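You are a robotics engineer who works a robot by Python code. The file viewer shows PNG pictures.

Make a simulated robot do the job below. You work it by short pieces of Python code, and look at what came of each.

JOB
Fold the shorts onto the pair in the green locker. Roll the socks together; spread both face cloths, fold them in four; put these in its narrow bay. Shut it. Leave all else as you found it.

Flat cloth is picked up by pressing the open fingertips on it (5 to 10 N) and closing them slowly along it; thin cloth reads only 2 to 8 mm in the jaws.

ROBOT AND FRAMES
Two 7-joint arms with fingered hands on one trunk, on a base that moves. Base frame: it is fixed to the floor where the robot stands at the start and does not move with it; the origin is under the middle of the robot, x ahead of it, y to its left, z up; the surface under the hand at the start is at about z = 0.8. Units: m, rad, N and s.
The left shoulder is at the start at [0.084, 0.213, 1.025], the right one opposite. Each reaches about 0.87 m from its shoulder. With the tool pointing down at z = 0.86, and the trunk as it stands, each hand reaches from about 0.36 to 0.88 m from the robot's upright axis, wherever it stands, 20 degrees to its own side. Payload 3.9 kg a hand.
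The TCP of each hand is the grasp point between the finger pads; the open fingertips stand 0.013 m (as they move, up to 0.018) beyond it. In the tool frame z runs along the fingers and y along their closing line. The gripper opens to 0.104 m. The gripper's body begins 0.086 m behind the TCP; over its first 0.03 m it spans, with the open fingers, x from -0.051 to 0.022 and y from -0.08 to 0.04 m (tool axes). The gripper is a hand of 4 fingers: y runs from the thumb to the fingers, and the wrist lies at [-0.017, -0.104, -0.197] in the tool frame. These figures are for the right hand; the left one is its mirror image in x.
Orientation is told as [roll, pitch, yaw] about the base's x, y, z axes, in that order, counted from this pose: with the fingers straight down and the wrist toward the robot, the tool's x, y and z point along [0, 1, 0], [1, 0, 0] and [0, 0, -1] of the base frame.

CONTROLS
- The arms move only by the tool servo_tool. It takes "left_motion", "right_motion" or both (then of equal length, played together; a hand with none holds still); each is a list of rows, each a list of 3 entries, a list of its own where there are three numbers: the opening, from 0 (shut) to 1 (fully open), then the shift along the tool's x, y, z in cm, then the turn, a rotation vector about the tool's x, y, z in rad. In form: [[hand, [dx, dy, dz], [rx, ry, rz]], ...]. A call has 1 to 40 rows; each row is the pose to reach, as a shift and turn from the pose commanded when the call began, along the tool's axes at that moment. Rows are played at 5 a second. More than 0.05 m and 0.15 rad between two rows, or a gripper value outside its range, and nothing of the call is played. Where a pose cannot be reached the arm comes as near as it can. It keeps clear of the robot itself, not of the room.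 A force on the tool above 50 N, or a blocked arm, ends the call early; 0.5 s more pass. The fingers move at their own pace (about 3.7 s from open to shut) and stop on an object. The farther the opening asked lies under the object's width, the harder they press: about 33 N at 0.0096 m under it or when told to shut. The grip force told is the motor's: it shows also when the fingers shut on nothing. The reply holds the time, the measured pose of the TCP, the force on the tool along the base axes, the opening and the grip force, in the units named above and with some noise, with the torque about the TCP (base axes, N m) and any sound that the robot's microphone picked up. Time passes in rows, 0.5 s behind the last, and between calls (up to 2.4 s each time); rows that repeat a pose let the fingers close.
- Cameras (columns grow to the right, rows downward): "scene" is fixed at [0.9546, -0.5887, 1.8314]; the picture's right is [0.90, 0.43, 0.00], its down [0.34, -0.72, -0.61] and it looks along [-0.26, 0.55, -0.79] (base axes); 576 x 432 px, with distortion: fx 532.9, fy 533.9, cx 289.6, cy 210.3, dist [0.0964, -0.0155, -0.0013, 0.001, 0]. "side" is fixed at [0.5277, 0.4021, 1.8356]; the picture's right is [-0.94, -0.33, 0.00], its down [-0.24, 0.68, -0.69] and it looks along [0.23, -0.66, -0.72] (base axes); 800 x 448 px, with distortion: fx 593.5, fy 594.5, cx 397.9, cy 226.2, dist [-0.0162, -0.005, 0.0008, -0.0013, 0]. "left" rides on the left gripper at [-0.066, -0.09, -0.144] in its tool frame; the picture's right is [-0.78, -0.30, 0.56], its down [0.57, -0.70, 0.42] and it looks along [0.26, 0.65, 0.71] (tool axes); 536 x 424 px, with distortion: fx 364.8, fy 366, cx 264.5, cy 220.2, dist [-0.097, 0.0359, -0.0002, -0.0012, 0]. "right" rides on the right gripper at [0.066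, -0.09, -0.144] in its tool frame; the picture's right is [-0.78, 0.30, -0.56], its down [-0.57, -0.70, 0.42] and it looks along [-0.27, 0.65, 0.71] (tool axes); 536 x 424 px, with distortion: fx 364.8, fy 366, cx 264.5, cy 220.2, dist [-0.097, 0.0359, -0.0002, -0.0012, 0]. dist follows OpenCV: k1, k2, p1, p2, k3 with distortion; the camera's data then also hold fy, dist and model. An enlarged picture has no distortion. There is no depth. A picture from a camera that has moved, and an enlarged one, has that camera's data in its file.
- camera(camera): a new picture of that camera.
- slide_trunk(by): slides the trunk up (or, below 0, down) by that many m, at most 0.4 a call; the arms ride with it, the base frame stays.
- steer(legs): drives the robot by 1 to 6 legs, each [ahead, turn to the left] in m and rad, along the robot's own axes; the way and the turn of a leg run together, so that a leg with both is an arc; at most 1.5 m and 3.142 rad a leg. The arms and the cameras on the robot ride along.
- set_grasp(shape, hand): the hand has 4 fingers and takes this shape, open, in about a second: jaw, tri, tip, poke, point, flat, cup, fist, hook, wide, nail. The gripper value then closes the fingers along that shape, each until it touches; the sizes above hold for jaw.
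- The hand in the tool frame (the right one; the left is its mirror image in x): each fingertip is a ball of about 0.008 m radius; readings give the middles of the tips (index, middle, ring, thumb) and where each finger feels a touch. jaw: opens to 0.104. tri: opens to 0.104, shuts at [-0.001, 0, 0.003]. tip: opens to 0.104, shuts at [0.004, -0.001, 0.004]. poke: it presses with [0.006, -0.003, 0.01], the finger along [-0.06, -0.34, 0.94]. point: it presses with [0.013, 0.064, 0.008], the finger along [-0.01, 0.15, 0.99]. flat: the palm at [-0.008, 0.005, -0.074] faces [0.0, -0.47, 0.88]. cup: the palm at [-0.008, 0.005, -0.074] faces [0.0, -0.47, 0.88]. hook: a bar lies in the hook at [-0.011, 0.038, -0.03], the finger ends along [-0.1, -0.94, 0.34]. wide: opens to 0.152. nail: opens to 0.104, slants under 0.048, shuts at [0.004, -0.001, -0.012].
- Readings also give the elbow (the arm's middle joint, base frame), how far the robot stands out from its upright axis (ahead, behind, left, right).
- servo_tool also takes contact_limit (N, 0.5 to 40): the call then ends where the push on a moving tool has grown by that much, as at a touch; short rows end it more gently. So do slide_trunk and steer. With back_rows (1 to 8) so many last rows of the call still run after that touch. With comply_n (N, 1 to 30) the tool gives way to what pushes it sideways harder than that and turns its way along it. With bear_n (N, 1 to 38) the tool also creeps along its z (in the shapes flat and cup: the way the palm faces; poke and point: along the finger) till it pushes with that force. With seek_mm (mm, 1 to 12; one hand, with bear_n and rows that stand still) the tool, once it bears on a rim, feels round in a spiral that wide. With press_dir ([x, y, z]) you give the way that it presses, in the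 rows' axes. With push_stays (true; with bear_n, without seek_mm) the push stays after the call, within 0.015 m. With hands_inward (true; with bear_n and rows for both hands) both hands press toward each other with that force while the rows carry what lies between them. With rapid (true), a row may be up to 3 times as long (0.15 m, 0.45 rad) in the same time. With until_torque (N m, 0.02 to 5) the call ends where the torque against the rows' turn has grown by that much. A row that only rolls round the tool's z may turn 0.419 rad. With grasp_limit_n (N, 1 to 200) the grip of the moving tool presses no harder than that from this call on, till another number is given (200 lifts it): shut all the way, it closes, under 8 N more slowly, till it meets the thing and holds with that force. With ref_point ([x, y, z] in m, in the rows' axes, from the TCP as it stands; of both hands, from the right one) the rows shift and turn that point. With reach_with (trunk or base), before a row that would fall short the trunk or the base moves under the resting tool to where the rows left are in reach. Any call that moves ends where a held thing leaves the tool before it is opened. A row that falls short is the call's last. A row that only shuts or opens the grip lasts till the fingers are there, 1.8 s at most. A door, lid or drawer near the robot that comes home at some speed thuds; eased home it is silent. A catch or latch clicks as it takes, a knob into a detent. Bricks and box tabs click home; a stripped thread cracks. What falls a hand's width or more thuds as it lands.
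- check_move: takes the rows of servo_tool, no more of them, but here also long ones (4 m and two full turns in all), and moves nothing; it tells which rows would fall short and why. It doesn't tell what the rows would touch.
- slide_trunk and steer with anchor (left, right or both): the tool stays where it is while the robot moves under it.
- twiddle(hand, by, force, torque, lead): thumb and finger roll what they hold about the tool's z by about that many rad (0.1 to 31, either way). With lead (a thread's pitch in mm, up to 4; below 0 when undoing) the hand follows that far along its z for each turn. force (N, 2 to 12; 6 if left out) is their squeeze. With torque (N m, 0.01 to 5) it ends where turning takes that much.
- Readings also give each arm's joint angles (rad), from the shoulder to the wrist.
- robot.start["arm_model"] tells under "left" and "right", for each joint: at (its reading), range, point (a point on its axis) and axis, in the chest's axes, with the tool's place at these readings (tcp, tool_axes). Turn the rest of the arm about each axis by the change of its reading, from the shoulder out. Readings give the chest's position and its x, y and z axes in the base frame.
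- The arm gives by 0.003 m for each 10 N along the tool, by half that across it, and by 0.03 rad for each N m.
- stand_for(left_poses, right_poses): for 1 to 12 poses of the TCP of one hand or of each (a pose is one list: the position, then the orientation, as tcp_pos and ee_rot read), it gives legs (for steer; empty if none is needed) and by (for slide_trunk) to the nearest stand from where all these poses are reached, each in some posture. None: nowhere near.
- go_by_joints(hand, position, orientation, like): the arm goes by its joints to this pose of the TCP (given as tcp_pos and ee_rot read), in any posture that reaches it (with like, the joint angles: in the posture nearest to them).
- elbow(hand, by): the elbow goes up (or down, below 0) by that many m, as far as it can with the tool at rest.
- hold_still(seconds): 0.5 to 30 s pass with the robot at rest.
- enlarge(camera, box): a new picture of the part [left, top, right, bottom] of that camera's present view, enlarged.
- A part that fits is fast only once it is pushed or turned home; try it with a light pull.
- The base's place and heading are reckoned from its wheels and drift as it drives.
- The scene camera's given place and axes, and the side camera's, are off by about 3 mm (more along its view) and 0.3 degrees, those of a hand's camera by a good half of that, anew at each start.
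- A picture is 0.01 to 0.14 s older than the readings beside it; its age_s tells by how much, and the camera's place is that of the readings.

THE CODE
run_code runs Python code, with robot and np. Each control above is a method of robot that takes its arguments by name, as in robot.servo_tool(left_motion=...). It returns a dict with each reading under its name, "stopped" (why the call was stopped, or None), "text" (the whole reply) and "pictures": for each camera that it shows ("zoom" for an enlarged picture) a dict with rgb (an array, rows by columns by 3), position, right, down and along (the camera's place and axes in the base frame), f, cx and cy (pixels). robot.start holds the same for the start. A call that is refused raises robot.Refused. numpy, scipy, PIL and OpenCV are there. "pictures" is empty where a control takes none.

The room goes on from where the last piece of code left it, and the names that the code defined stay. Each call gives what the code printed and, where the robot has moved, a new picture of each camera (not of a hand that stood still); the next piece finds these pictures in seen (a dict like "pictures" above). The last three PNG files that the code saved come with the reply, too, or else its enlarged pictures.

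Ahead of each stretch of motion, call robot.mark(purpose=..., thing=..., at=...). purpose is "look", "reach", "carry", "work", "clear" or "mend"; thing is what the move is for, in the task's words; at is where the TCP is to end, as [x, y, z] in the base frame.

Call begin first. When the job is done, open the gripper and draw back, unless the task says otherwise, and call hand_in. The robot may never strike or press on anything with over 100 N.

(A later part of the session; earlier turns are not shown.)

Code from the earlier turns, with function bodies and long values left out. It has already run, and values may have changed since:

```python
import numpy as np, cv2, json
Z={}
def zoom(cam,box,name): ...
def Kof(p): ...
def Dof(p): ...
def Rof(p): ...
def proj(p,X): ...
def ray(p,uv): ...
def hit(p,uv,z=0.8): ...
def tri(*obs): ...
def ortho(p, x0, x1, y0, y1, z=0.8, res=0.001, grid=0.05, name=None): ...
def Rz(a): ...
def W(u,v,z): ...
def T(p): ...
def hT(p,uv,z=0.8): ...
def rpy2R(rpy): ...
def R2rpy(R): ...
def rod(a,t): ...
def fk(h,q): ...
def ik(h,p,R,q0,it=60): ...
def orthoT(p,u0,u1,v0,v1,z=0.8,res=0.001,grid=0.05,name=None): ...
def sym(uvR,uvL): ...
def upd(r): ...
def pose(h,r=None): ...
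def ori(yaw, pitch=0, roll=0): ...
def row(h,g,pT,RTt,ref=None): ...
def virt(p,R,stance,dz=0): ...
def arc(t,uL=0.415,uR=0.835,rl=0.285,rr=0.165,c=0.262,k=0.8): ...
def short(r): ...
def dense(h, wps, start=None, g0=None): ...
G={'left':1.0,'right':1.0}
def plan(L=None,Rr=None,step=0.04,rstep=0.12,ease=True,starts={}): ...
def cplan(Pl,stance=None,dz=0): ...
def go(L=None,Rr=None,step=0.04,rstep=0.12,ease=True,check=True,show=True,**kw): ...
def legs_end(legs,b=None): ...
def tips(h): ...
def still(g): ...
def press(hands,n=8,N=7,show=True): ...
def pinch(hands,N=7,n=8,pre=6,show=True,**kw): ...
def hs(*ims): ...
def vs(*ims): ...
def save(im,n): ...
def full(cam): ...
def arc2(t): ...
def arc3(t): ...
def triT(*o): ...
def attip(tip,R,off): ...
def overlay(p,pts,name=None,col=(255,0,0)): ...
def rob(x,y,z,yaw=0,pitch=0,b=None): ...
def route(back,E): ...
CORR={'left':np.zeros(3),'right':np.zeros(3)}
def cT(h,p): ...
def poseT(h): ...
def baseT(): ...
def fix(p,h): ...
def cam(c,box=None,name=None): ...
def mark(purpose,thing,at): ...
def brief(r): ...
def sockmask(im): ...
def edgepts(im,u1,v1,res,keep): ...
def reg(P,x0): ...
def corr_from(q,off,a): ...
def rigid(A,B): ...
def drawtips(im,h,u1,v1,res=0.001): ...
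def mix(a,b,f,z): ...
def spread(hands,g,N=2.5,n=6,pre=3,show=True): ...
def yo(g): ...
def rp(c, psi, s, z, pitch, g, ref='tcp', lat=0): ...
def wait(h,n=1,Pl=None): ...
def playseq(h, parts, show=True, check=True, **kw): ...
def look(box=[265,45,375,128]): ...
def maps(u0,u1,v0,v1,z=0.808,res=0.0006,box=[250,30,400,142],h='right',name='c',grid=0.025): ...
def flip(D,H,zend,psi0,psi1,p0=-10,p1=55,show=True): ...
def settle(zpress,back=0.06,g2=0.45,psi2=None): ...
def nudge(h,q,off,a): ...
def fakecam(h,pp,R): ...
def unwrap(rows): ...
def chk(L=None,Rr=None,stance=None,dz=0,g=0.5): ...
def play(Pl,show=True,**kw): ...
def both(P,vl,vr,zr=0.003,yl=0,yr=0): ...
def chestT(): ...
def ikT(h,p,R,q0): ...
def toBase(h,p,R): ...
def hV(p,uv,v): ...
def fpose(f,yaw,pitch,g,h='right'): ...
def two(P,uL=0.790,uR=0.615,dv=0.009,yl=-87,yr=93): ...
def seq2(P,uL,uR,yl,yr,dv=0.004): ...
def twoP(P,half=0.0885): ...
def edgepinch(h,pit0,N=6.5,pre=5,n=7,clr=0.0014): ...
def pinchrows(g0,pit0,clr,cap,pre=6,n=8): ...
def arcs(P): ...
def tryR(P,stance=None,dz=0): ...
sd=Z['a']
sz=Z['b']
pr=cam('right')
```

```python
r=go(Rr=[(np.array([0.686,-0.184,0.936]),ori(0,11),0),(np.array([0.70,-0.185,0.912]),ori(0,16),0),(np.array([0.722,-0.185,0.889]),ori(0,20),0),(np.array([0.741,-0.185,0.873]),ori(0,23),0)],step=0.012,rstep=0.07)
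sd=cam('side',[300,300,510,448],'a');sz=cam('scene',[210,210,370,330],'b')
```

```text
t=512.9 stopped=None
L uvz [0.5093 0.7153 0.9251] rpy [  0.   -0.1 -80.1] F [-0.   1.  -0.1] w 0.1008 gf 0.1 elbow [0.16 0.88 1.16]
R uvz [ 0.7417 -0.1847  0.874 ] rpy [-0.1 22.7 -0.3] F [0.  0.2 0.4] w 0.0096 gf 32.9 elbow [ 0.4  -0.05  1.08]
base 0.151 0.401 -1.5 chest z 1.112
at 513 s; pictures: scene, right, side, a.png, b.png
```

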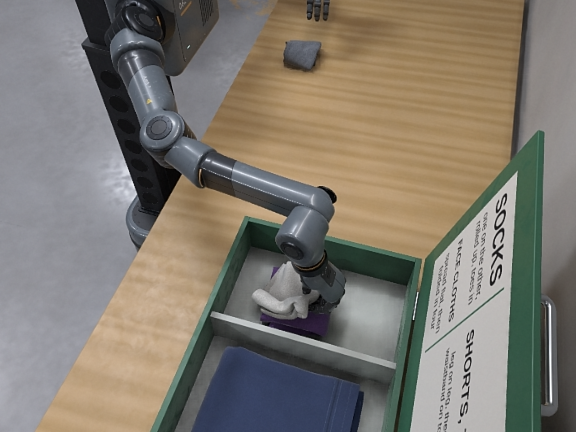

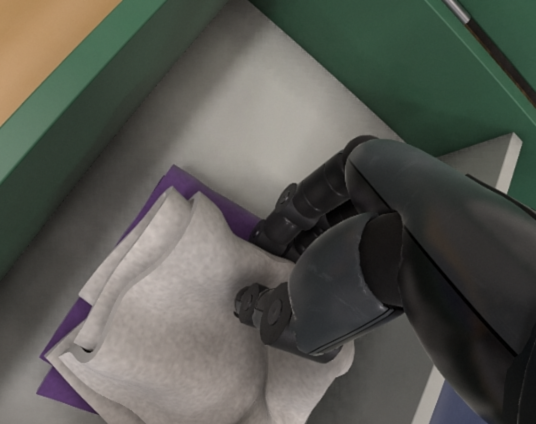

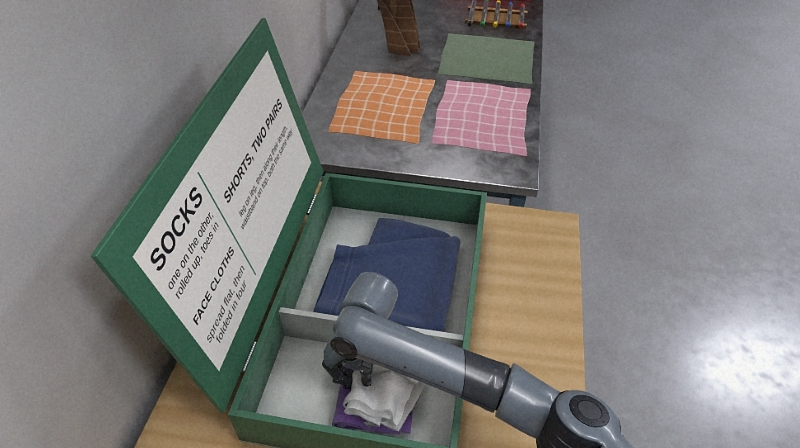

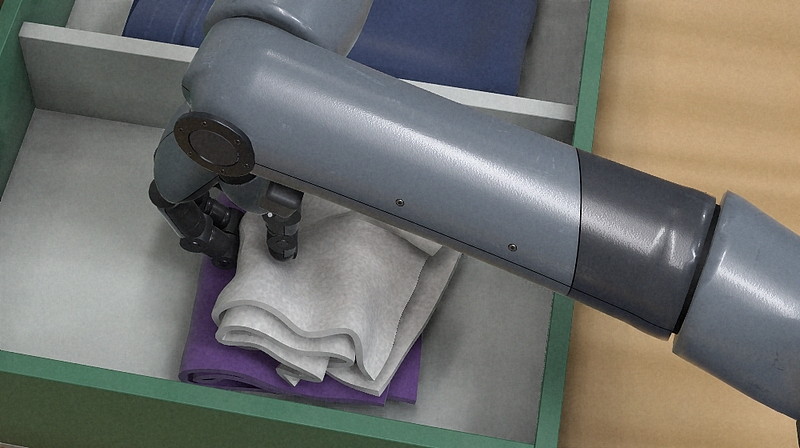

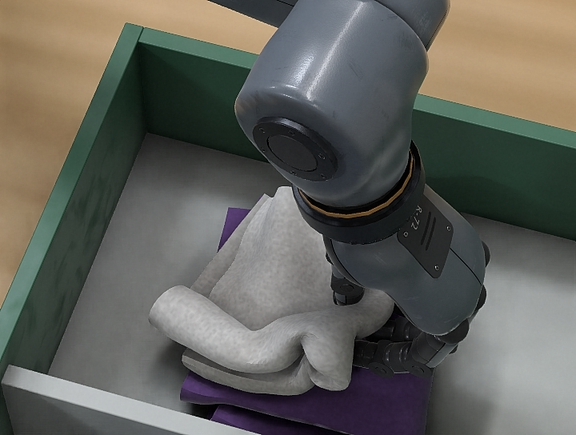

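```python
sd=cam('side',[335,370,435,440],'a');pr=cam('right',[25,170,265,424],'b');sz=cam('scene',[243,250,333,335],'c')
```

```text
at 513 s; pictures: a.png, b.png, c.png
```

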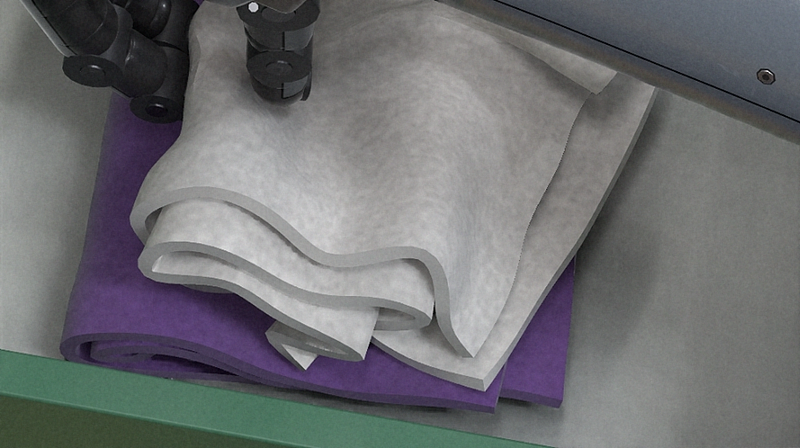

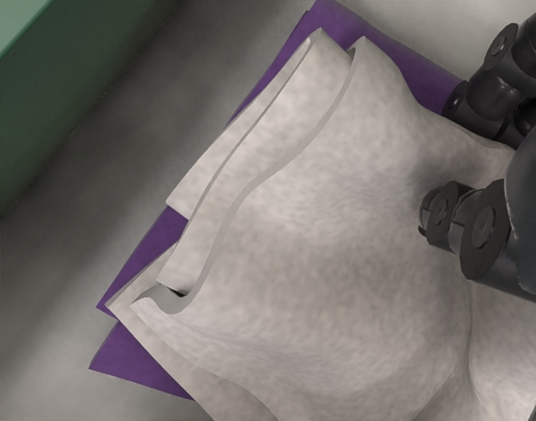

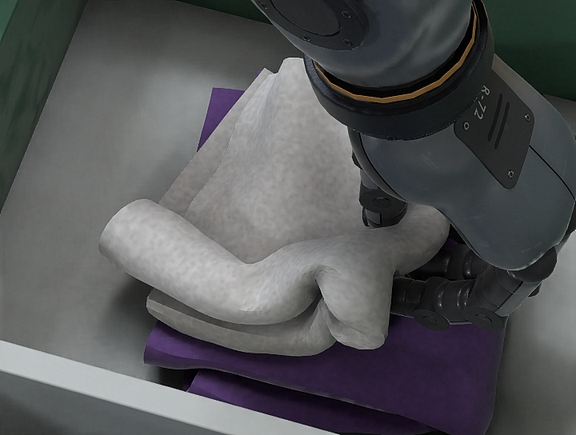

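```python
mark('mend','white face cloth, tucked corner',[0.757,-0.188,0.89])
Pl=plan(None,[(np.array([0.748,-0.186,0.888]),ori(0,24),0),(np.array([0.757,-0.188,0.895]),ori(0,24),0)],0.008,0.07)
c=cplan(Pl);print(c)
if not c:r=play(Pl)
sd=cam('side',[330,360,440,437],'a');pr=cam('right',[25,170,265,424],'b')
```

```text
t=514.4 stopped=None
L uvz [0.5093 0.7153 0.9251] rpy [  0.    0.  -80.1] F [ 0.1  1.  -0.2] w 0.1008 gf 0.1 elbow [0.16 0.88 1.16]
R uvz [ 0.7563 -0.1882  0.894 ] rpy [-0.1 24.2 -0.1] F [0.1 0.7 0.6] w 0.0096 gf 33.0 elbow [ 0.45 -0.01  1.1 ]
base 0.151 0.401 -1.5 chest z 1.112
at 515 s; pictures: scene, right, side, a.png, b.png
```

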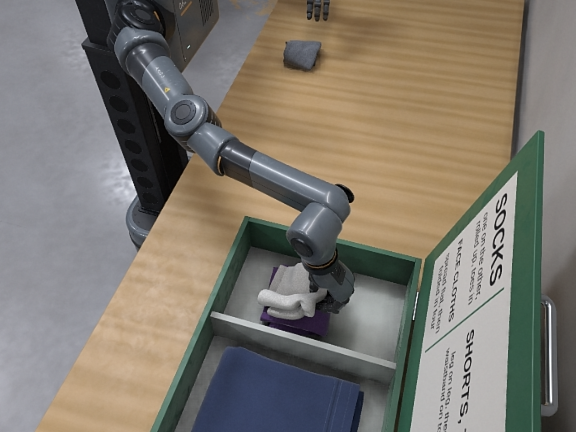

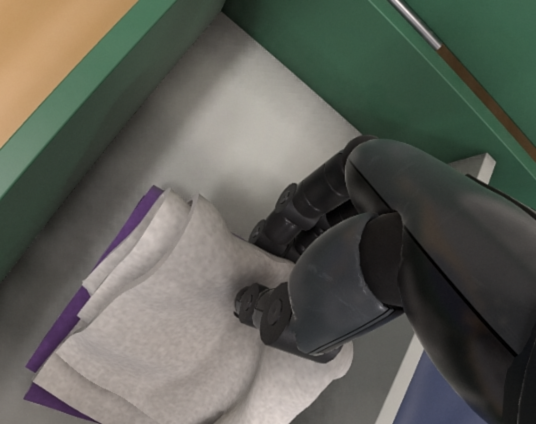

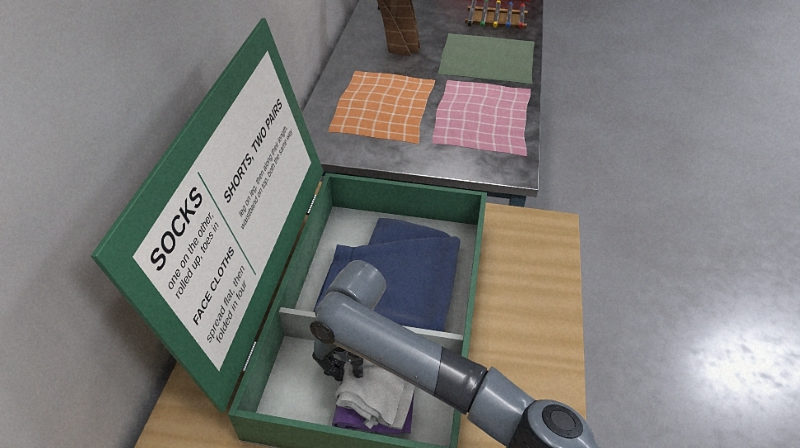

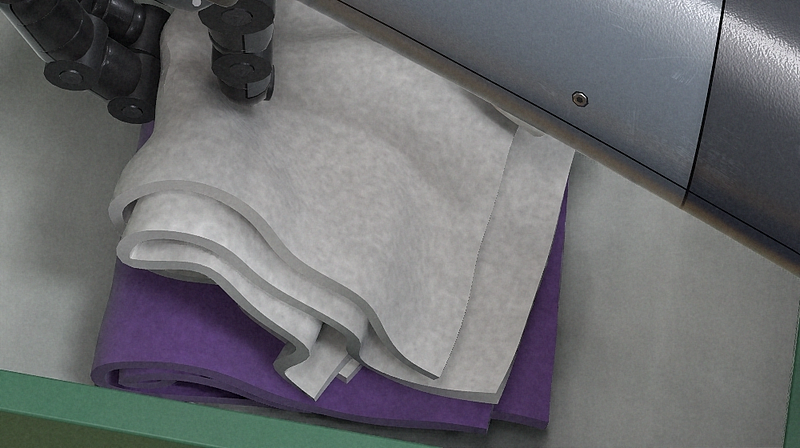

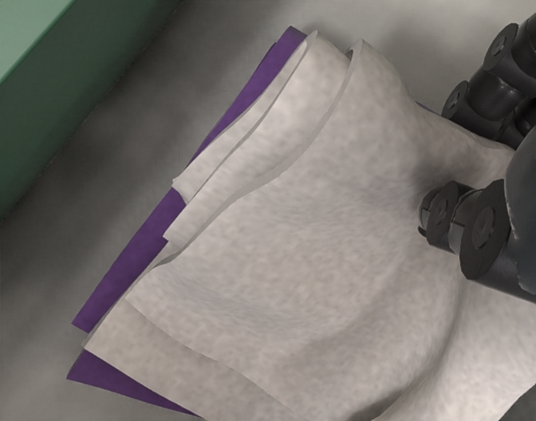

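```python
mark('clear','white face cloth',[0.80,-0.18,0.98])
P=[(0.764,0.892,21,0,-3),(0.769,0.884,19,0,-4),(0.770,0.878,18,0,-4),(0.772,0.877,17,0.12,-4),(0.777,0.877,16,0.24,-4),(0.785,0.878,14,0.36,-3),(0.795,0.880,11,0.45,-2),(0.806,0.886,8,0.5,-1),(0.812,0.90,4,0.5,0),(0.811,0.925,1,0.5,0),(0.803,0.955,-2,0.5,0),(0.793,0.985,-3,0.5,0)]
Pl={'right':[(np.array([u,-0.187,z]),ori(y,p),g) for u,z,p,g,y in P]}
c=cplan(Pl);print(c)
if not c:r=play(Pl)
sd=cam('side',[300,320,480,448],'a');sz=cam('scene',[230,230,370,345],'b')
```

```text
t=517.5 stopped=None
L uvz [0.5093 0.7155 0.925 ] rpy [  0.   -0.1 -80.1] F [ 0.   0.9 -0.3] w 0.1008 gf 0.0 elbow [0.16 0.89 1.17]
R uvz [ 0.7929 -0.1867  0.9851] rpy [ 0.1 -3.1  0.1] F [-0.   0.6  0.7] w 0.0492 gf 0.0 elbow [ 0.36 -0.08  1.09]
base 0.151 0.401 -1.5 chest z 1.113
at 517 s; pictures: scene, right, side, a.png, b.png
```

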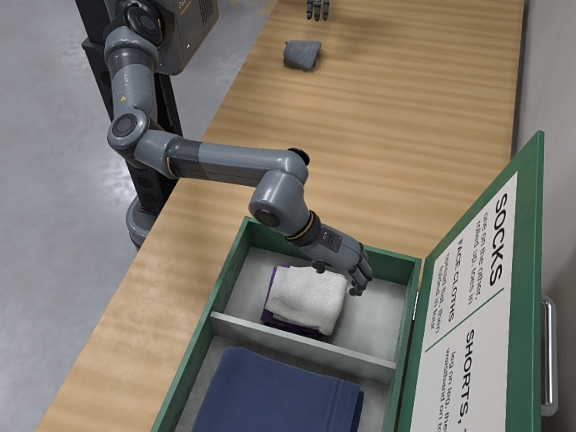

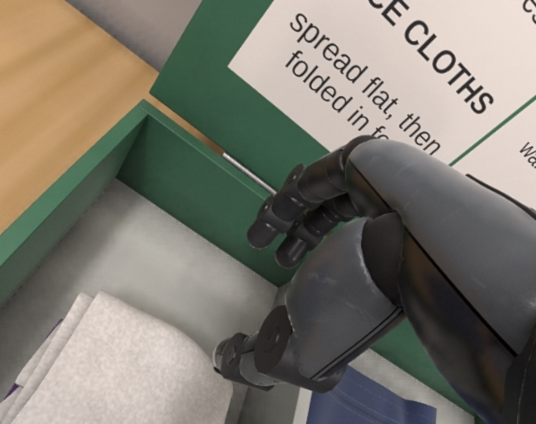

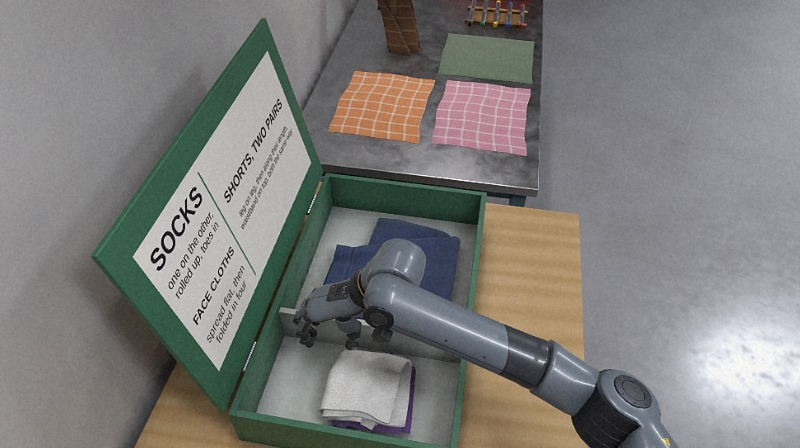

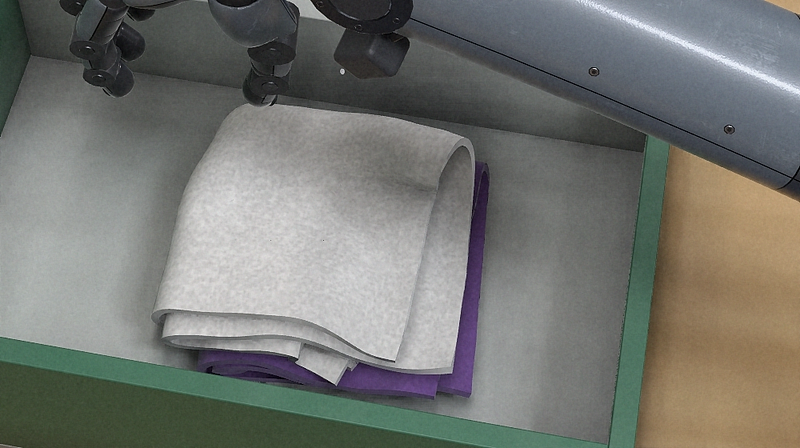

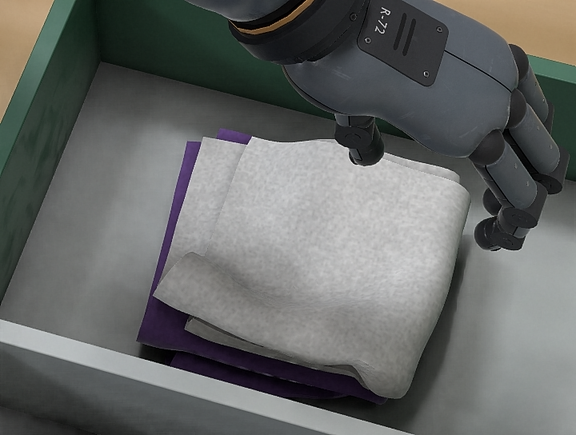

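```python
sd=Z['a'];sz=Z['b']
print('L4',triT((sd,(395,360)),(sz,(251,136))));print('L3',triT((sd,(452,371)),(sz,(202,137))))
print('tube upper end',triT((sd,(472,150)),(sz,(154,295))));print('fold left',triT((sd,(153,316)),(sz,(470,194))))
print('L1',np.round(hT(sd,(335,383),0.838),3),'L2',np.round(hT(sd,(350,372),0.84),3),'lower tube end',np.round(hT(sz,(186,330),0.842),3),'fold right',np.round(hT(sz,(405,395),0.84),3))
sd2=cam('side',[325,395,415,440],'a');pr=cam('right',[0,280,130,424],'c')
```

```text
L4 (array([ 0.6835, -0.1428,  0.8485]), array([0.0004, 0.0004]))
L3 (array([ 0.6552, -0.1464,  0.8398]), array([0.0002, 0.0002]))
tube upper end (array([ 0.6647, -0.2596,  0.862 ]), array([0.0002, 0.0002]))
fold left (array([ 0.8099, -0.1437,  0.8477]), array([0.0002, 0.0002]))
L1 [ 0.712 -0.13   0.838] L2 [ 0.706 -0.136  0.84 ] lower tube end [ 0.683 -0.265  0.842] fold right [ 0.804 -0.266  0.84 ]
at 517 s; pictures: a.png, c.png
```

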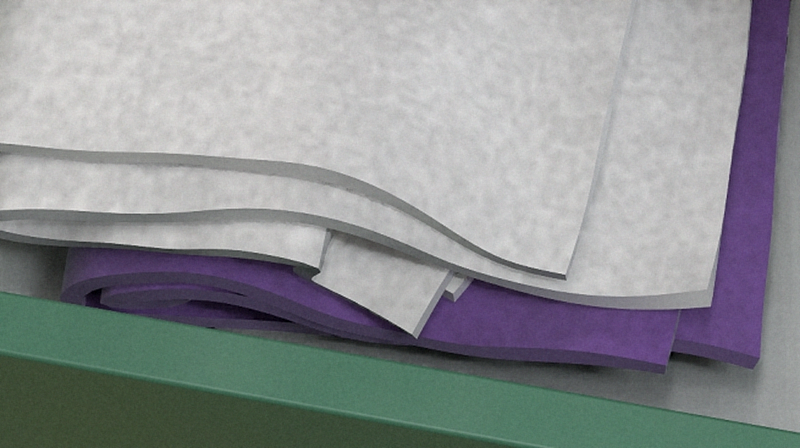

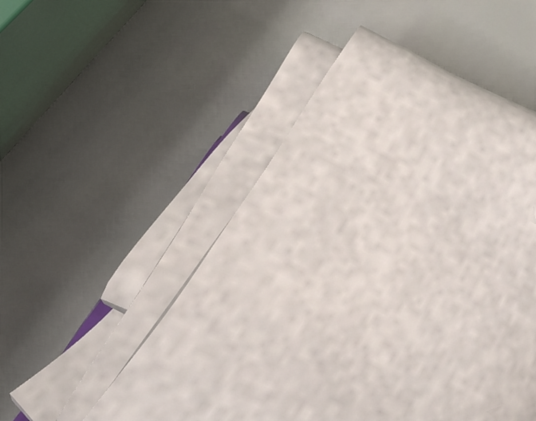

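```python
def tryL(P,stance=None,dz=0):
    r=chk([(np.array(p),ori(y,q)) for p,y,q in P],None,stance=stance,dz=dz,g=0.5)
    s=r.get('left hand would fall short');return s if s else ('REF '+r['text'] if 'REFUSED' in r['text'] else 'ok')
b=baseT()
for u in (0.08,0.05,0.02):
    print(u,str(tryL([((0.49,0.65,0.92),-80,0),((0.492,0.617,0.86),-80,0),((0.492,0.617,0.815),-80,0),((0.52,0.6,1.05),-80,0)],(u,0.404,b[2])))[:200])
for st in ((0.2,-0.25,0),(0.2,-0.3,0),(0.2,-0.35,0)):
    print(st,str(tryL([((0.72,-0.1,1.05),-82,0),((0.865,-0.17,1.0),-86,0),((0.865,-0.16,0.92),-86,0),((0.865,-0.22,0.83),-86,0)],st))[:200])
print(CORR)
```

```text
0.08 ok
0.05 ok
0.02 ok
(0.2, -0.25, 0) ok
(0.2, -0.3, 0) ok
(0.2, -0.35, 0) ok
{'left': array([ 0.0103,  0.0232, -0.0364]), 'right': array([-0.001 ,  0.032 , -0.0436])}
at 517 s; pictures: scene, side
```

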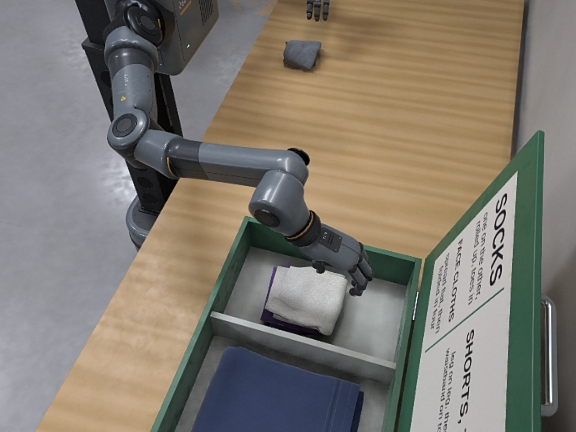

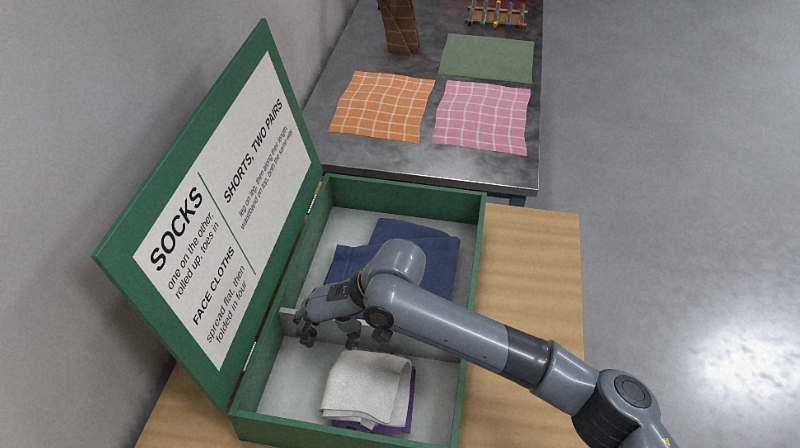

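```python
mark('reach','sock roll',[0.492,0.617,0.87])
r=upd(robot.steer(legs=[[-0.125,0]]));brief(r)
pR,RR=rob(0.52,-0.22,1.10,35,0)
p0,_=poseT('right');print(p0,pR)
r=go(L=[(np.array([0.44,0.675,0.92]),ori(-80),1.0),(np.array([0.487,0.625,0.90]),ori(-80),1.0),(np.array([0.492,0.617,0.87]),ori(-80),1.0)],
     Rr=[(np.array([0.645,-0.13,1.03]),ori(8,-1),0.5),(np.array([0.58,0.05,1.085]),ori(24),0.5),(pR,RR,0.5)],step=0.035,rstep=0.11)
pl=cam('left');sz=cam('scene',[262,15,342,80],'b')
a=drawtips(orthoT(pl,0.40,0.62,0.52,0.72,z=0.82,res=0.0005,grid=0.025),'left',0.62,0.72,0.0005);save(a,'a');print([l for l in r['text'].split('\n') if 'joint angles' in l])
```

```text
t=519.3 stopped=None
L uvz [0.3854 0.7169 0.9251] rpy [  0.    0.  -80.2] F [-0.2  0.8 -0.5] w 0.1008 gf 0.0 elbow [0.04 0.89 1.17]
R uvz [ 0.6681 -0.1848  0.9847] rpy [ 0.2 -3.   0.1] F [0.5 0.  0.1] w 0.0492 gf 0.1 elbow [ 0.23 -0.08  1.09]
base 0.028 0.404 -1.3 chest z 1.113
[ 0.6681 -0.1848  0.9847] [0.543 0.172 1.1  ]
t=522.6 stopped=None
L uvz [0.4915 0.6172 0.8704] rpy [ -0.1  -0.2 -80.2] F [-0.4  0.8  0.3] w 0.1008 gf 0.0 elbow [0.22 0.87 1.23]
R uvz [0.5423 0.1719 1.1015] rpy [ 0.1 -0.1 33.6] F [-0.5  0.5  0.6] w 0.0492 gf 0.1 elbow [ 0.22 -0.08  1.12]
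base 0.028 0.404 -1.3 chest z 1.114
['left_joint angles: [1.885, 1.663, -2.089, 2.18, 2.327, -0.698, -1.018]', 'right_joint angles: [0.826, 1.393, -0.243, 2.131, 1.637, -1.424, 0.312]']
at 523 s; pictures: scene, right, left, side, b.png, a.png
```

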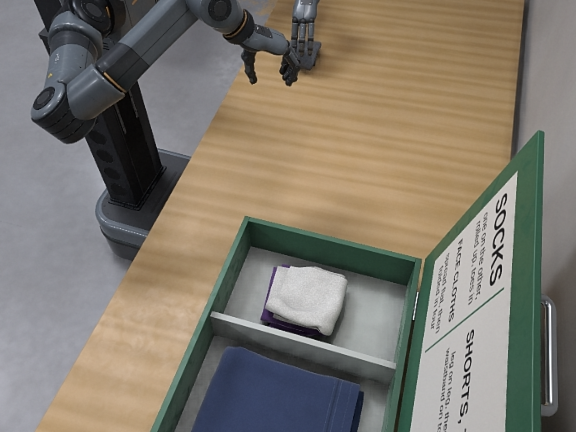

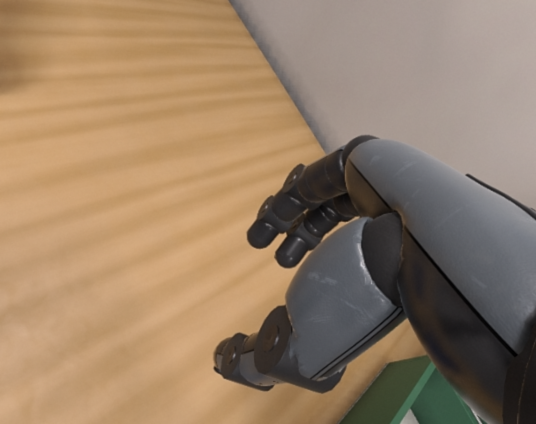

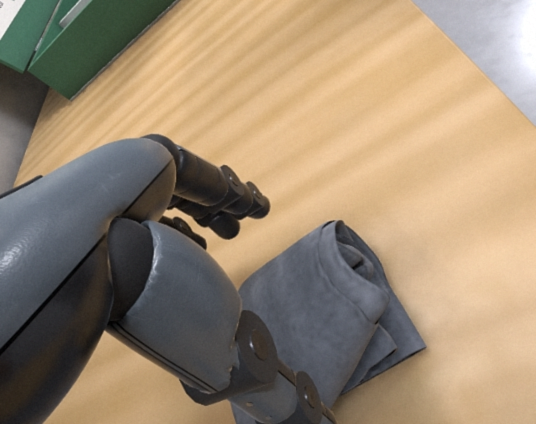

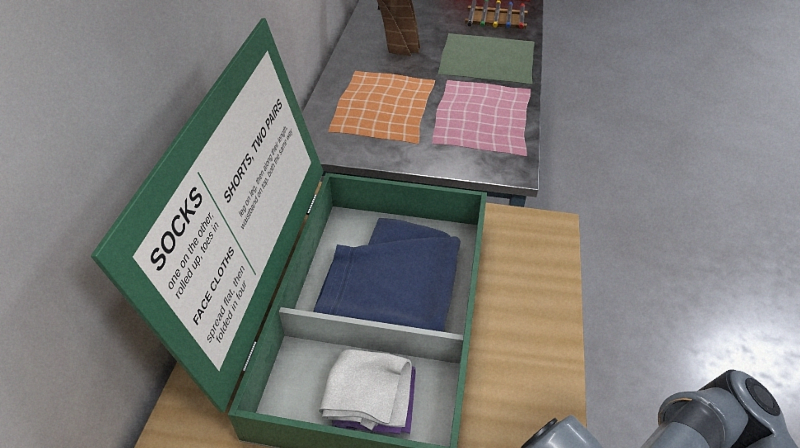

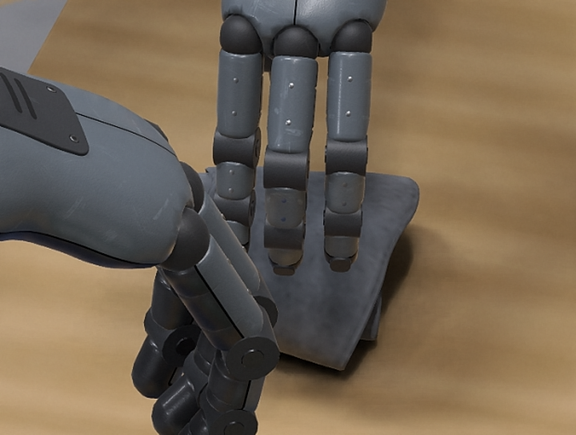

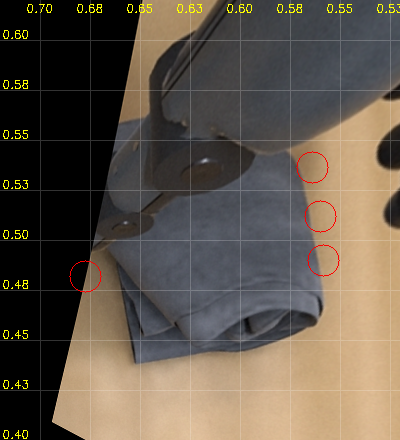

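```python
r=go(L=[(np.array([0.493,0.6135,0.845]),ori(-80),1.0),(np.array([0.493,0.6135,0.813]),ori(-80),1.0)],step=0.012)
if not r['stopped']:
    rows=[still(g) for g in (0.92,0.84,0.76,0.68,0.60,0.52,0.52)]
    r=upd(robot.servo_tool(left_motion=rows));G['left']=0.52;brief(r)
pl=cam('left',[190,160,480,424],'a');sz=cam('scene',[272,20,342,80],'b')
```

```text
t=524.2 stopped=None
L uvz [0.4929 0.6131 0.8129] rpy [  0.    0.1 -79.9] F [0.  0.9 0.2] w 0.1008 gf 0.0 elbow [0.25 0.86 1.22]
R uvz [0.5425 0.1718 1.1015] rpy [ 0.1 -0.1 33.6] F [-0.5  0.3  0.2] w 0.0492 gf 0.0 elbow [ 0.22 -0.08  1.12]
base 0.028 0.404 -1.3 chest z 1.114
t=527.2 stopped=None
L uvz [0.4929 0.6131 0.8132] rpy [  0.    0.1 -79.9] F [0.1 0.6 0.5] w 0.0285 gf 4.0 elbow [0.25 0.86 1.22]
R uvz [0.5425 0.1717 1.1014] rpy [ 0.1 -0.1 33.6] F [-0.1  0.2  0.3] w 0.0492 gf 0.1 elbow [ 0.22 -0.08  1.12]
base 0.028 0.404 -1.3 chest z 1.114
at 527 s; pictures: scene, left, side, a.png, b.png
```

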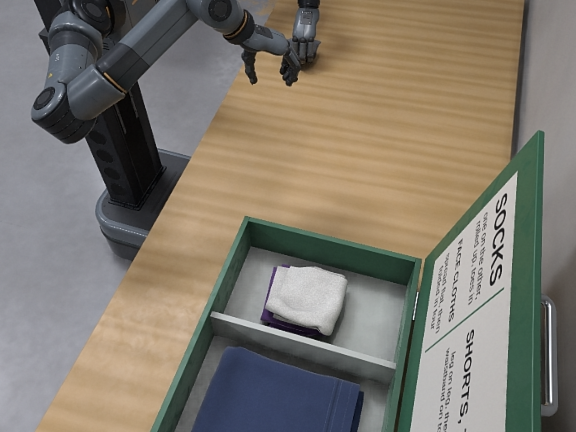

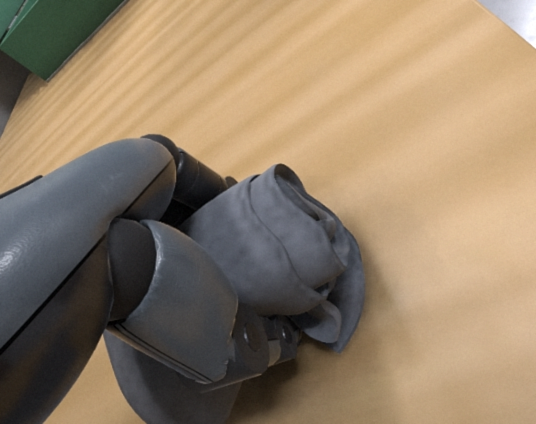

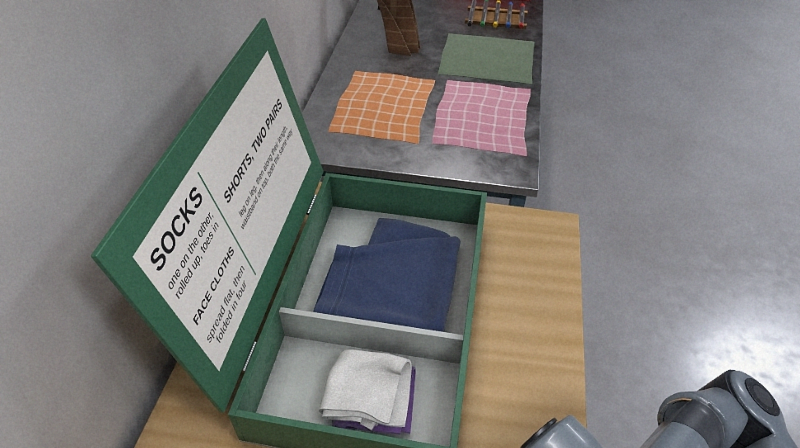

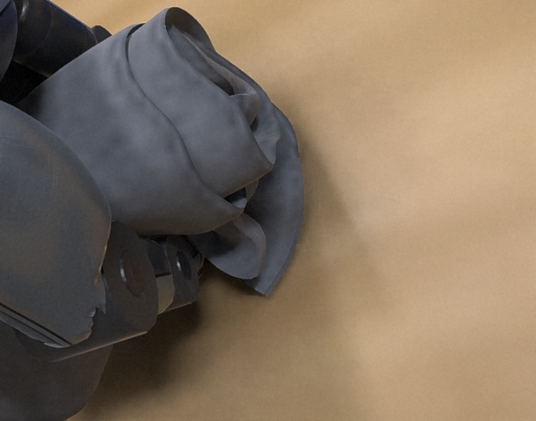

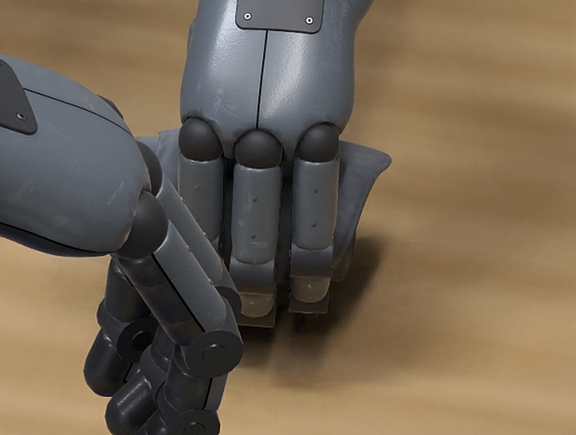

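```python
mark('carry','sock roll to the narrow bay',[0.865,-0.2,0.83])
r=go(L=[(np.array([0.493,0.613,0.85]),ori(-80),0.52),(np.array([0.50,0.60,0.93]),ori(-80),0.52),(np.array([0.53,0.56,1.05]),ori(-80),0.52)],step=0.02)
pl=cam('left',[190,140,500,424],'a');sz=cam('scene',[255,0,365,82],'b')
```

```text
t=530.7 stopped=None
L uvz [0.53   0.5601 1.0502] rpy [  0.1  -0.1 -79.8] F [-0.3  1.1 -0.4] w 0.0258 gf 0.9 elbow [0.23 0.85 1.27]
R uvz [0.5425 0.1718 1.1014] rpy [ 0.1 -0.1 33.6] F [-0.3  0.3  0.5] w 0.0492 gf 0.0 elbow [ 0.22 -0.08  1.12]
base 0.028 0.404 -1.3 chest z 1.112
at 531 s; pictures: scene, left, side, a.png, b.png
```

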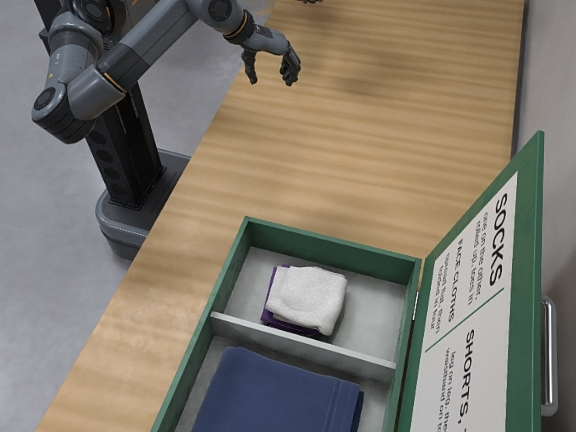

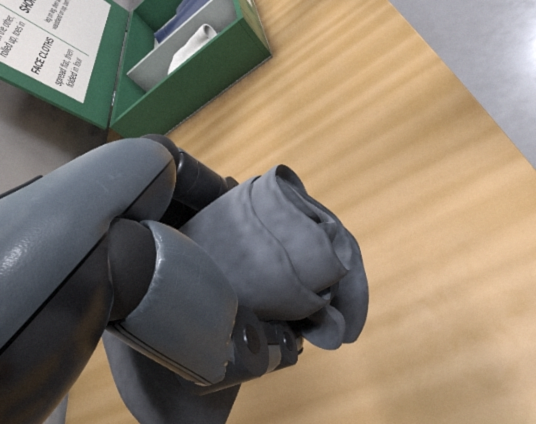

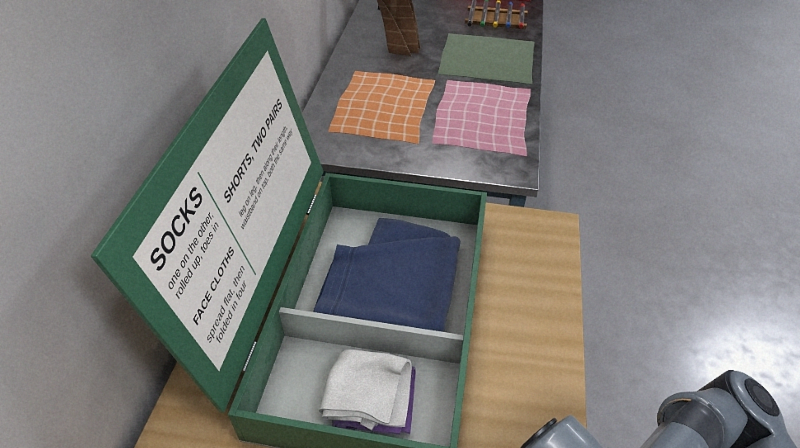

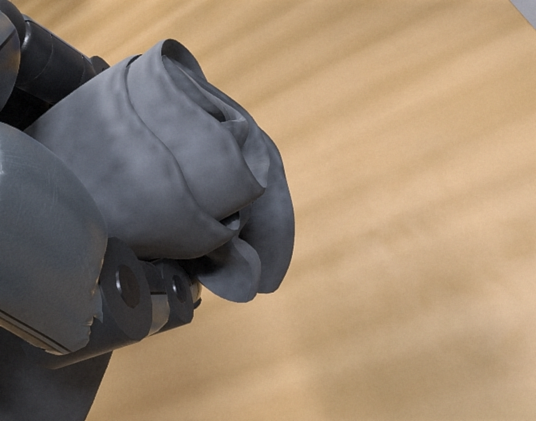

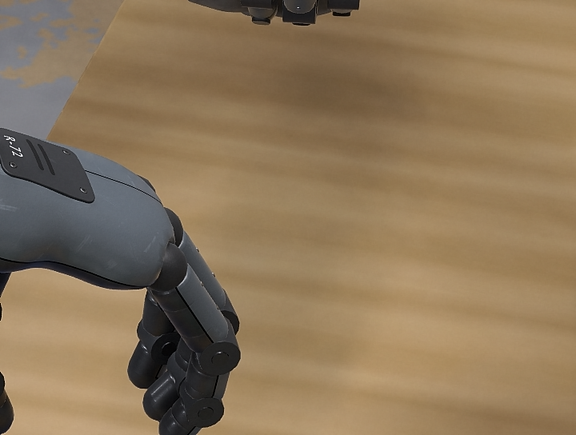

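```python
legs=route(0,(0.2,-0.25,0));print(legs,legs_end(legs))
r=upd(robot.steer(legs=legs));brief(r)
pr=cam('right',None,'a');pl=cam('left',None,'b')
```

```text
[[0, -1.2907599418045952], [0.6761417993635505, 0], [0, 1.313869732539335]] (np.float64(0.19999999999999996), np.float64(-0.25000000000000006), np.float64(0.0))
t=577.4 stopped=None
L uvz [ 0.6842 -0.0662  1.0494] rpy [  0.1  -0.2 -78.3] F [-0.4  0.9 -0.3] w 0.0258 gf 0.8 elbow [0.37 0.21 1.27]
R uvz [ 0.7031 -0.4549  1.1011] rpy [ 0.1 -0.1 35.2] F [-0.3  0.6  0.7] w 0.0492 gf 0.0 elbow [ 0.39 -0.72  1.12]
base 0.183 -0.239 0.2 chest z 1.113
at 578 s; pictures: scene, right, left, side, a.png, b.png
```

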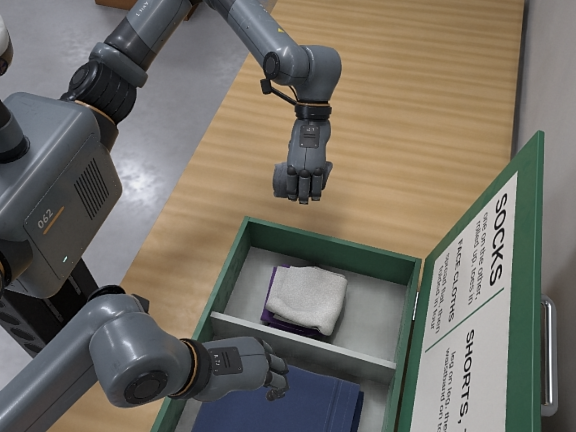

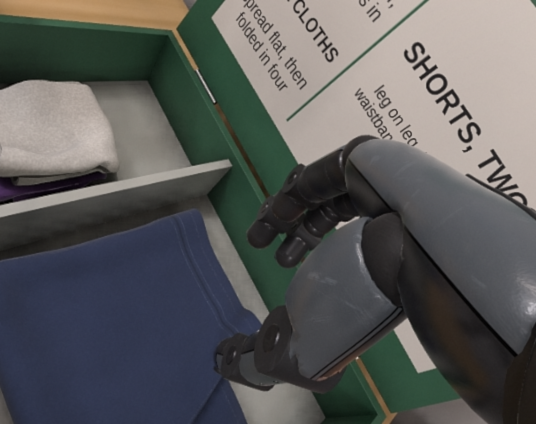

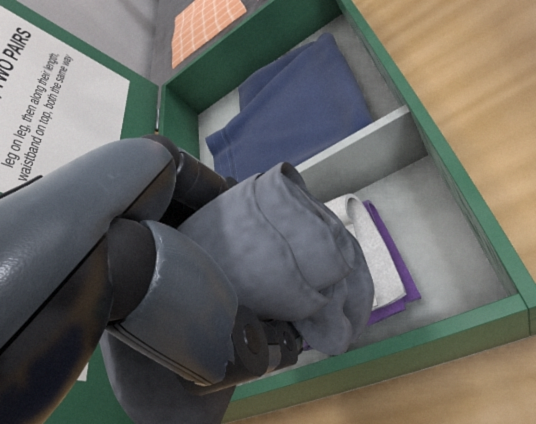

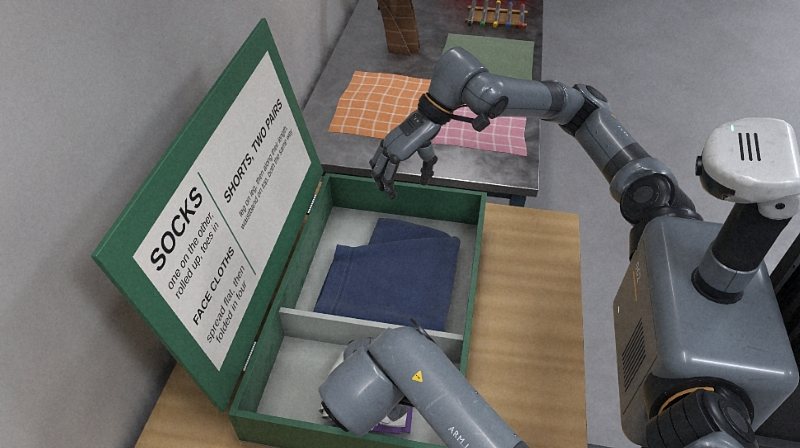

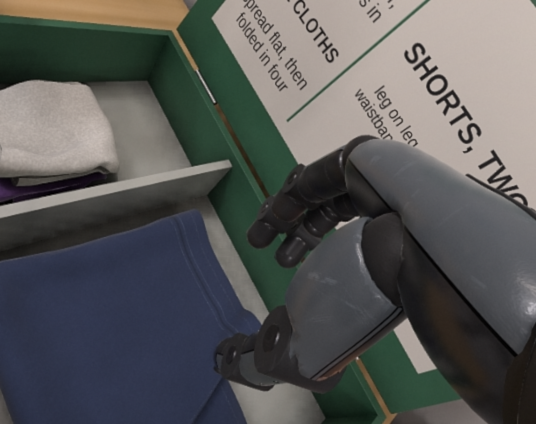

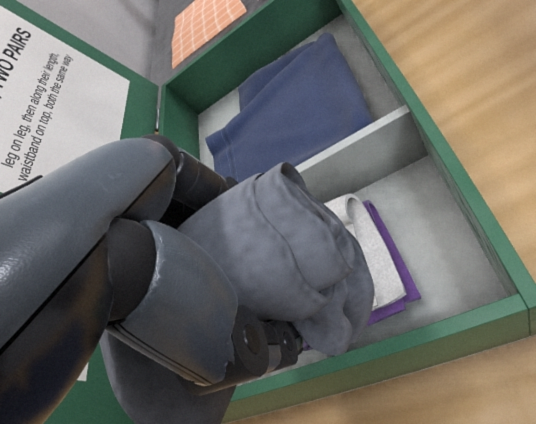

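```python
pr=cam('right',[120,10,280,190],'a');pl=cam('left',[370,80,536,340],'b');sc=cam('scene');sd=cam('side')
p0=cam('right');p1=cam('left')
for n,uv,z in [('rim back-left in',(168,35),0.903),('floor back-left',(148,80),0.812),('divider back',(230,163),0.895),('rim back-right in',(378,421),0.903)]:print('R',n,np.round(hT(p0,uv,z),3))
for n,uv,z in [('rim front-left in',(519,294),0.903),('divider front',(405,108),0.895),('rim back-right in',(166,85),0.903),('floor back-right',(198,116),0.812)]:print('L',n,np.round(hT(p1,uv,z),3))
print('truth',triT((sc,(416,261)),(sd,(237,411)))[0],triT((sc,(210,314)),(sd,(463,336)))[0],triT((sc,(396,366)),(sd,(280,309)))[0],hT(sd,(331,179),0.903),hT(sc,(249,221),0.903))
```

```text
R rim back-left in [ 0.923 -0.063  0.903]
R floor back-left [ 0.921 -0.069  0.812]
R divider back [ 0.92  -0.286  0.895]
R rim back-right in [ 0.929 -0.671  0.903]
L rim front-left in [ 0.572 -0.069  0.903]
L divider front [ 0.577 -0.287  0.895]
L rim back-right in [ 0.937 -0.67   0.903]
L floor back-right [ 0.933 -0.653  0.812]
truth [ 0.9336 -0.091   0.9037] [ 0.5745 -0.3164  0.8921] [ 0.9331 -0.3141  0.8902] [ 0.9291 -0.6869  0.903 ] [ 0.5747 -0.0924  0.903 ]
at 578 s; pictures: a.png, b.png
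```

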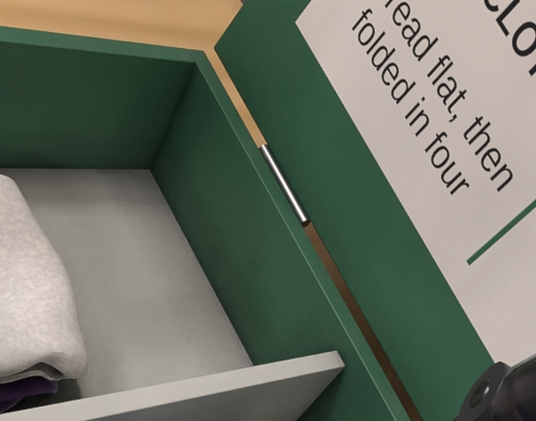

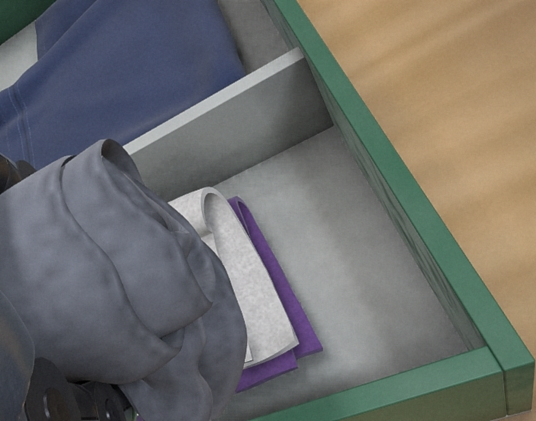

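```python
nudge('right',(0.92,-0.17),(0.011,-0.028),-0.7);nudge('left',(0.6,-0.17),(0.0,-0.026),-0.4)
print(poseT('left')[0],poseT('right')[0],baseT())
def mk(p,pts,name):
    im=p['rgb'].copy()
    for q in pts:
        x,y=proj(p,W(*q));cv2.circle(im,(int(round(x)),int(round(y))),4,(255,0,0),1)
    save(im,name)
mk(cam('side',[360,130,460,210]),tips('right'),'a');mk(cam('scene',[260,140,360,215]),tips('left'),'b')
pr=cam('right',[0,60,160,220],'c')
```

```text
[ 0.685  -0.0928  1.0494] [ 0.7106 -0.4802  1.1011] [ 0.1879 -0.2602 -0.0067]
Traceback (most recent call last):
  File "code197", line 8, in <module>
    mk(cam('side',[360,130,460,210]),tips('right'),'a');mk(cam('scene',[260,140,360,215]),tips('left'),'b')
    ~~^^^^^^^^^^^^^^^^^^^^^^^^^^^^^^^^^^^^^^^^^^^^^^^^^
  File "code197", line 6, in mk
    x,y=proj(p,W(*q));cv2.circle(im,(int(round(x)),int(round(y))),4,(255,0,0),1)
    ^^^
ValueError: not enough values to unpack (expected 2, got 1)
at 578 s; pictures: 940_zoom.png
```

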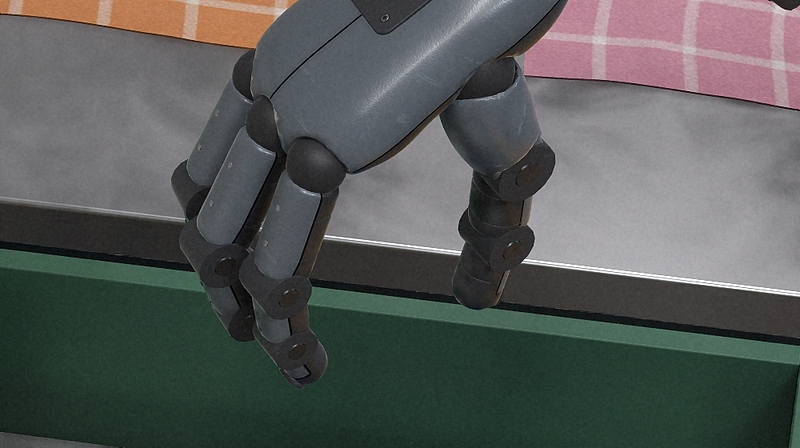

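```python
def mk(p,pts,name):
    im=p['rgb'].copy()
    for q in pts:
        x,y=np.ravel(proj(p,W(*q)));cv2.circle(im,(int(round(x)),int(round(y))),5,(255,0,0),2)
    save(im,name)
mk(cam('side',[360,130,460,210]),tips('right'),'a');mk(cam('scene',[260,140,360,215]),tips('left'),'b')
pr=cam('right',[0,60,160,220],'c')
```

```text
at 578 s; pictures: a.png, b.png, c.png
```

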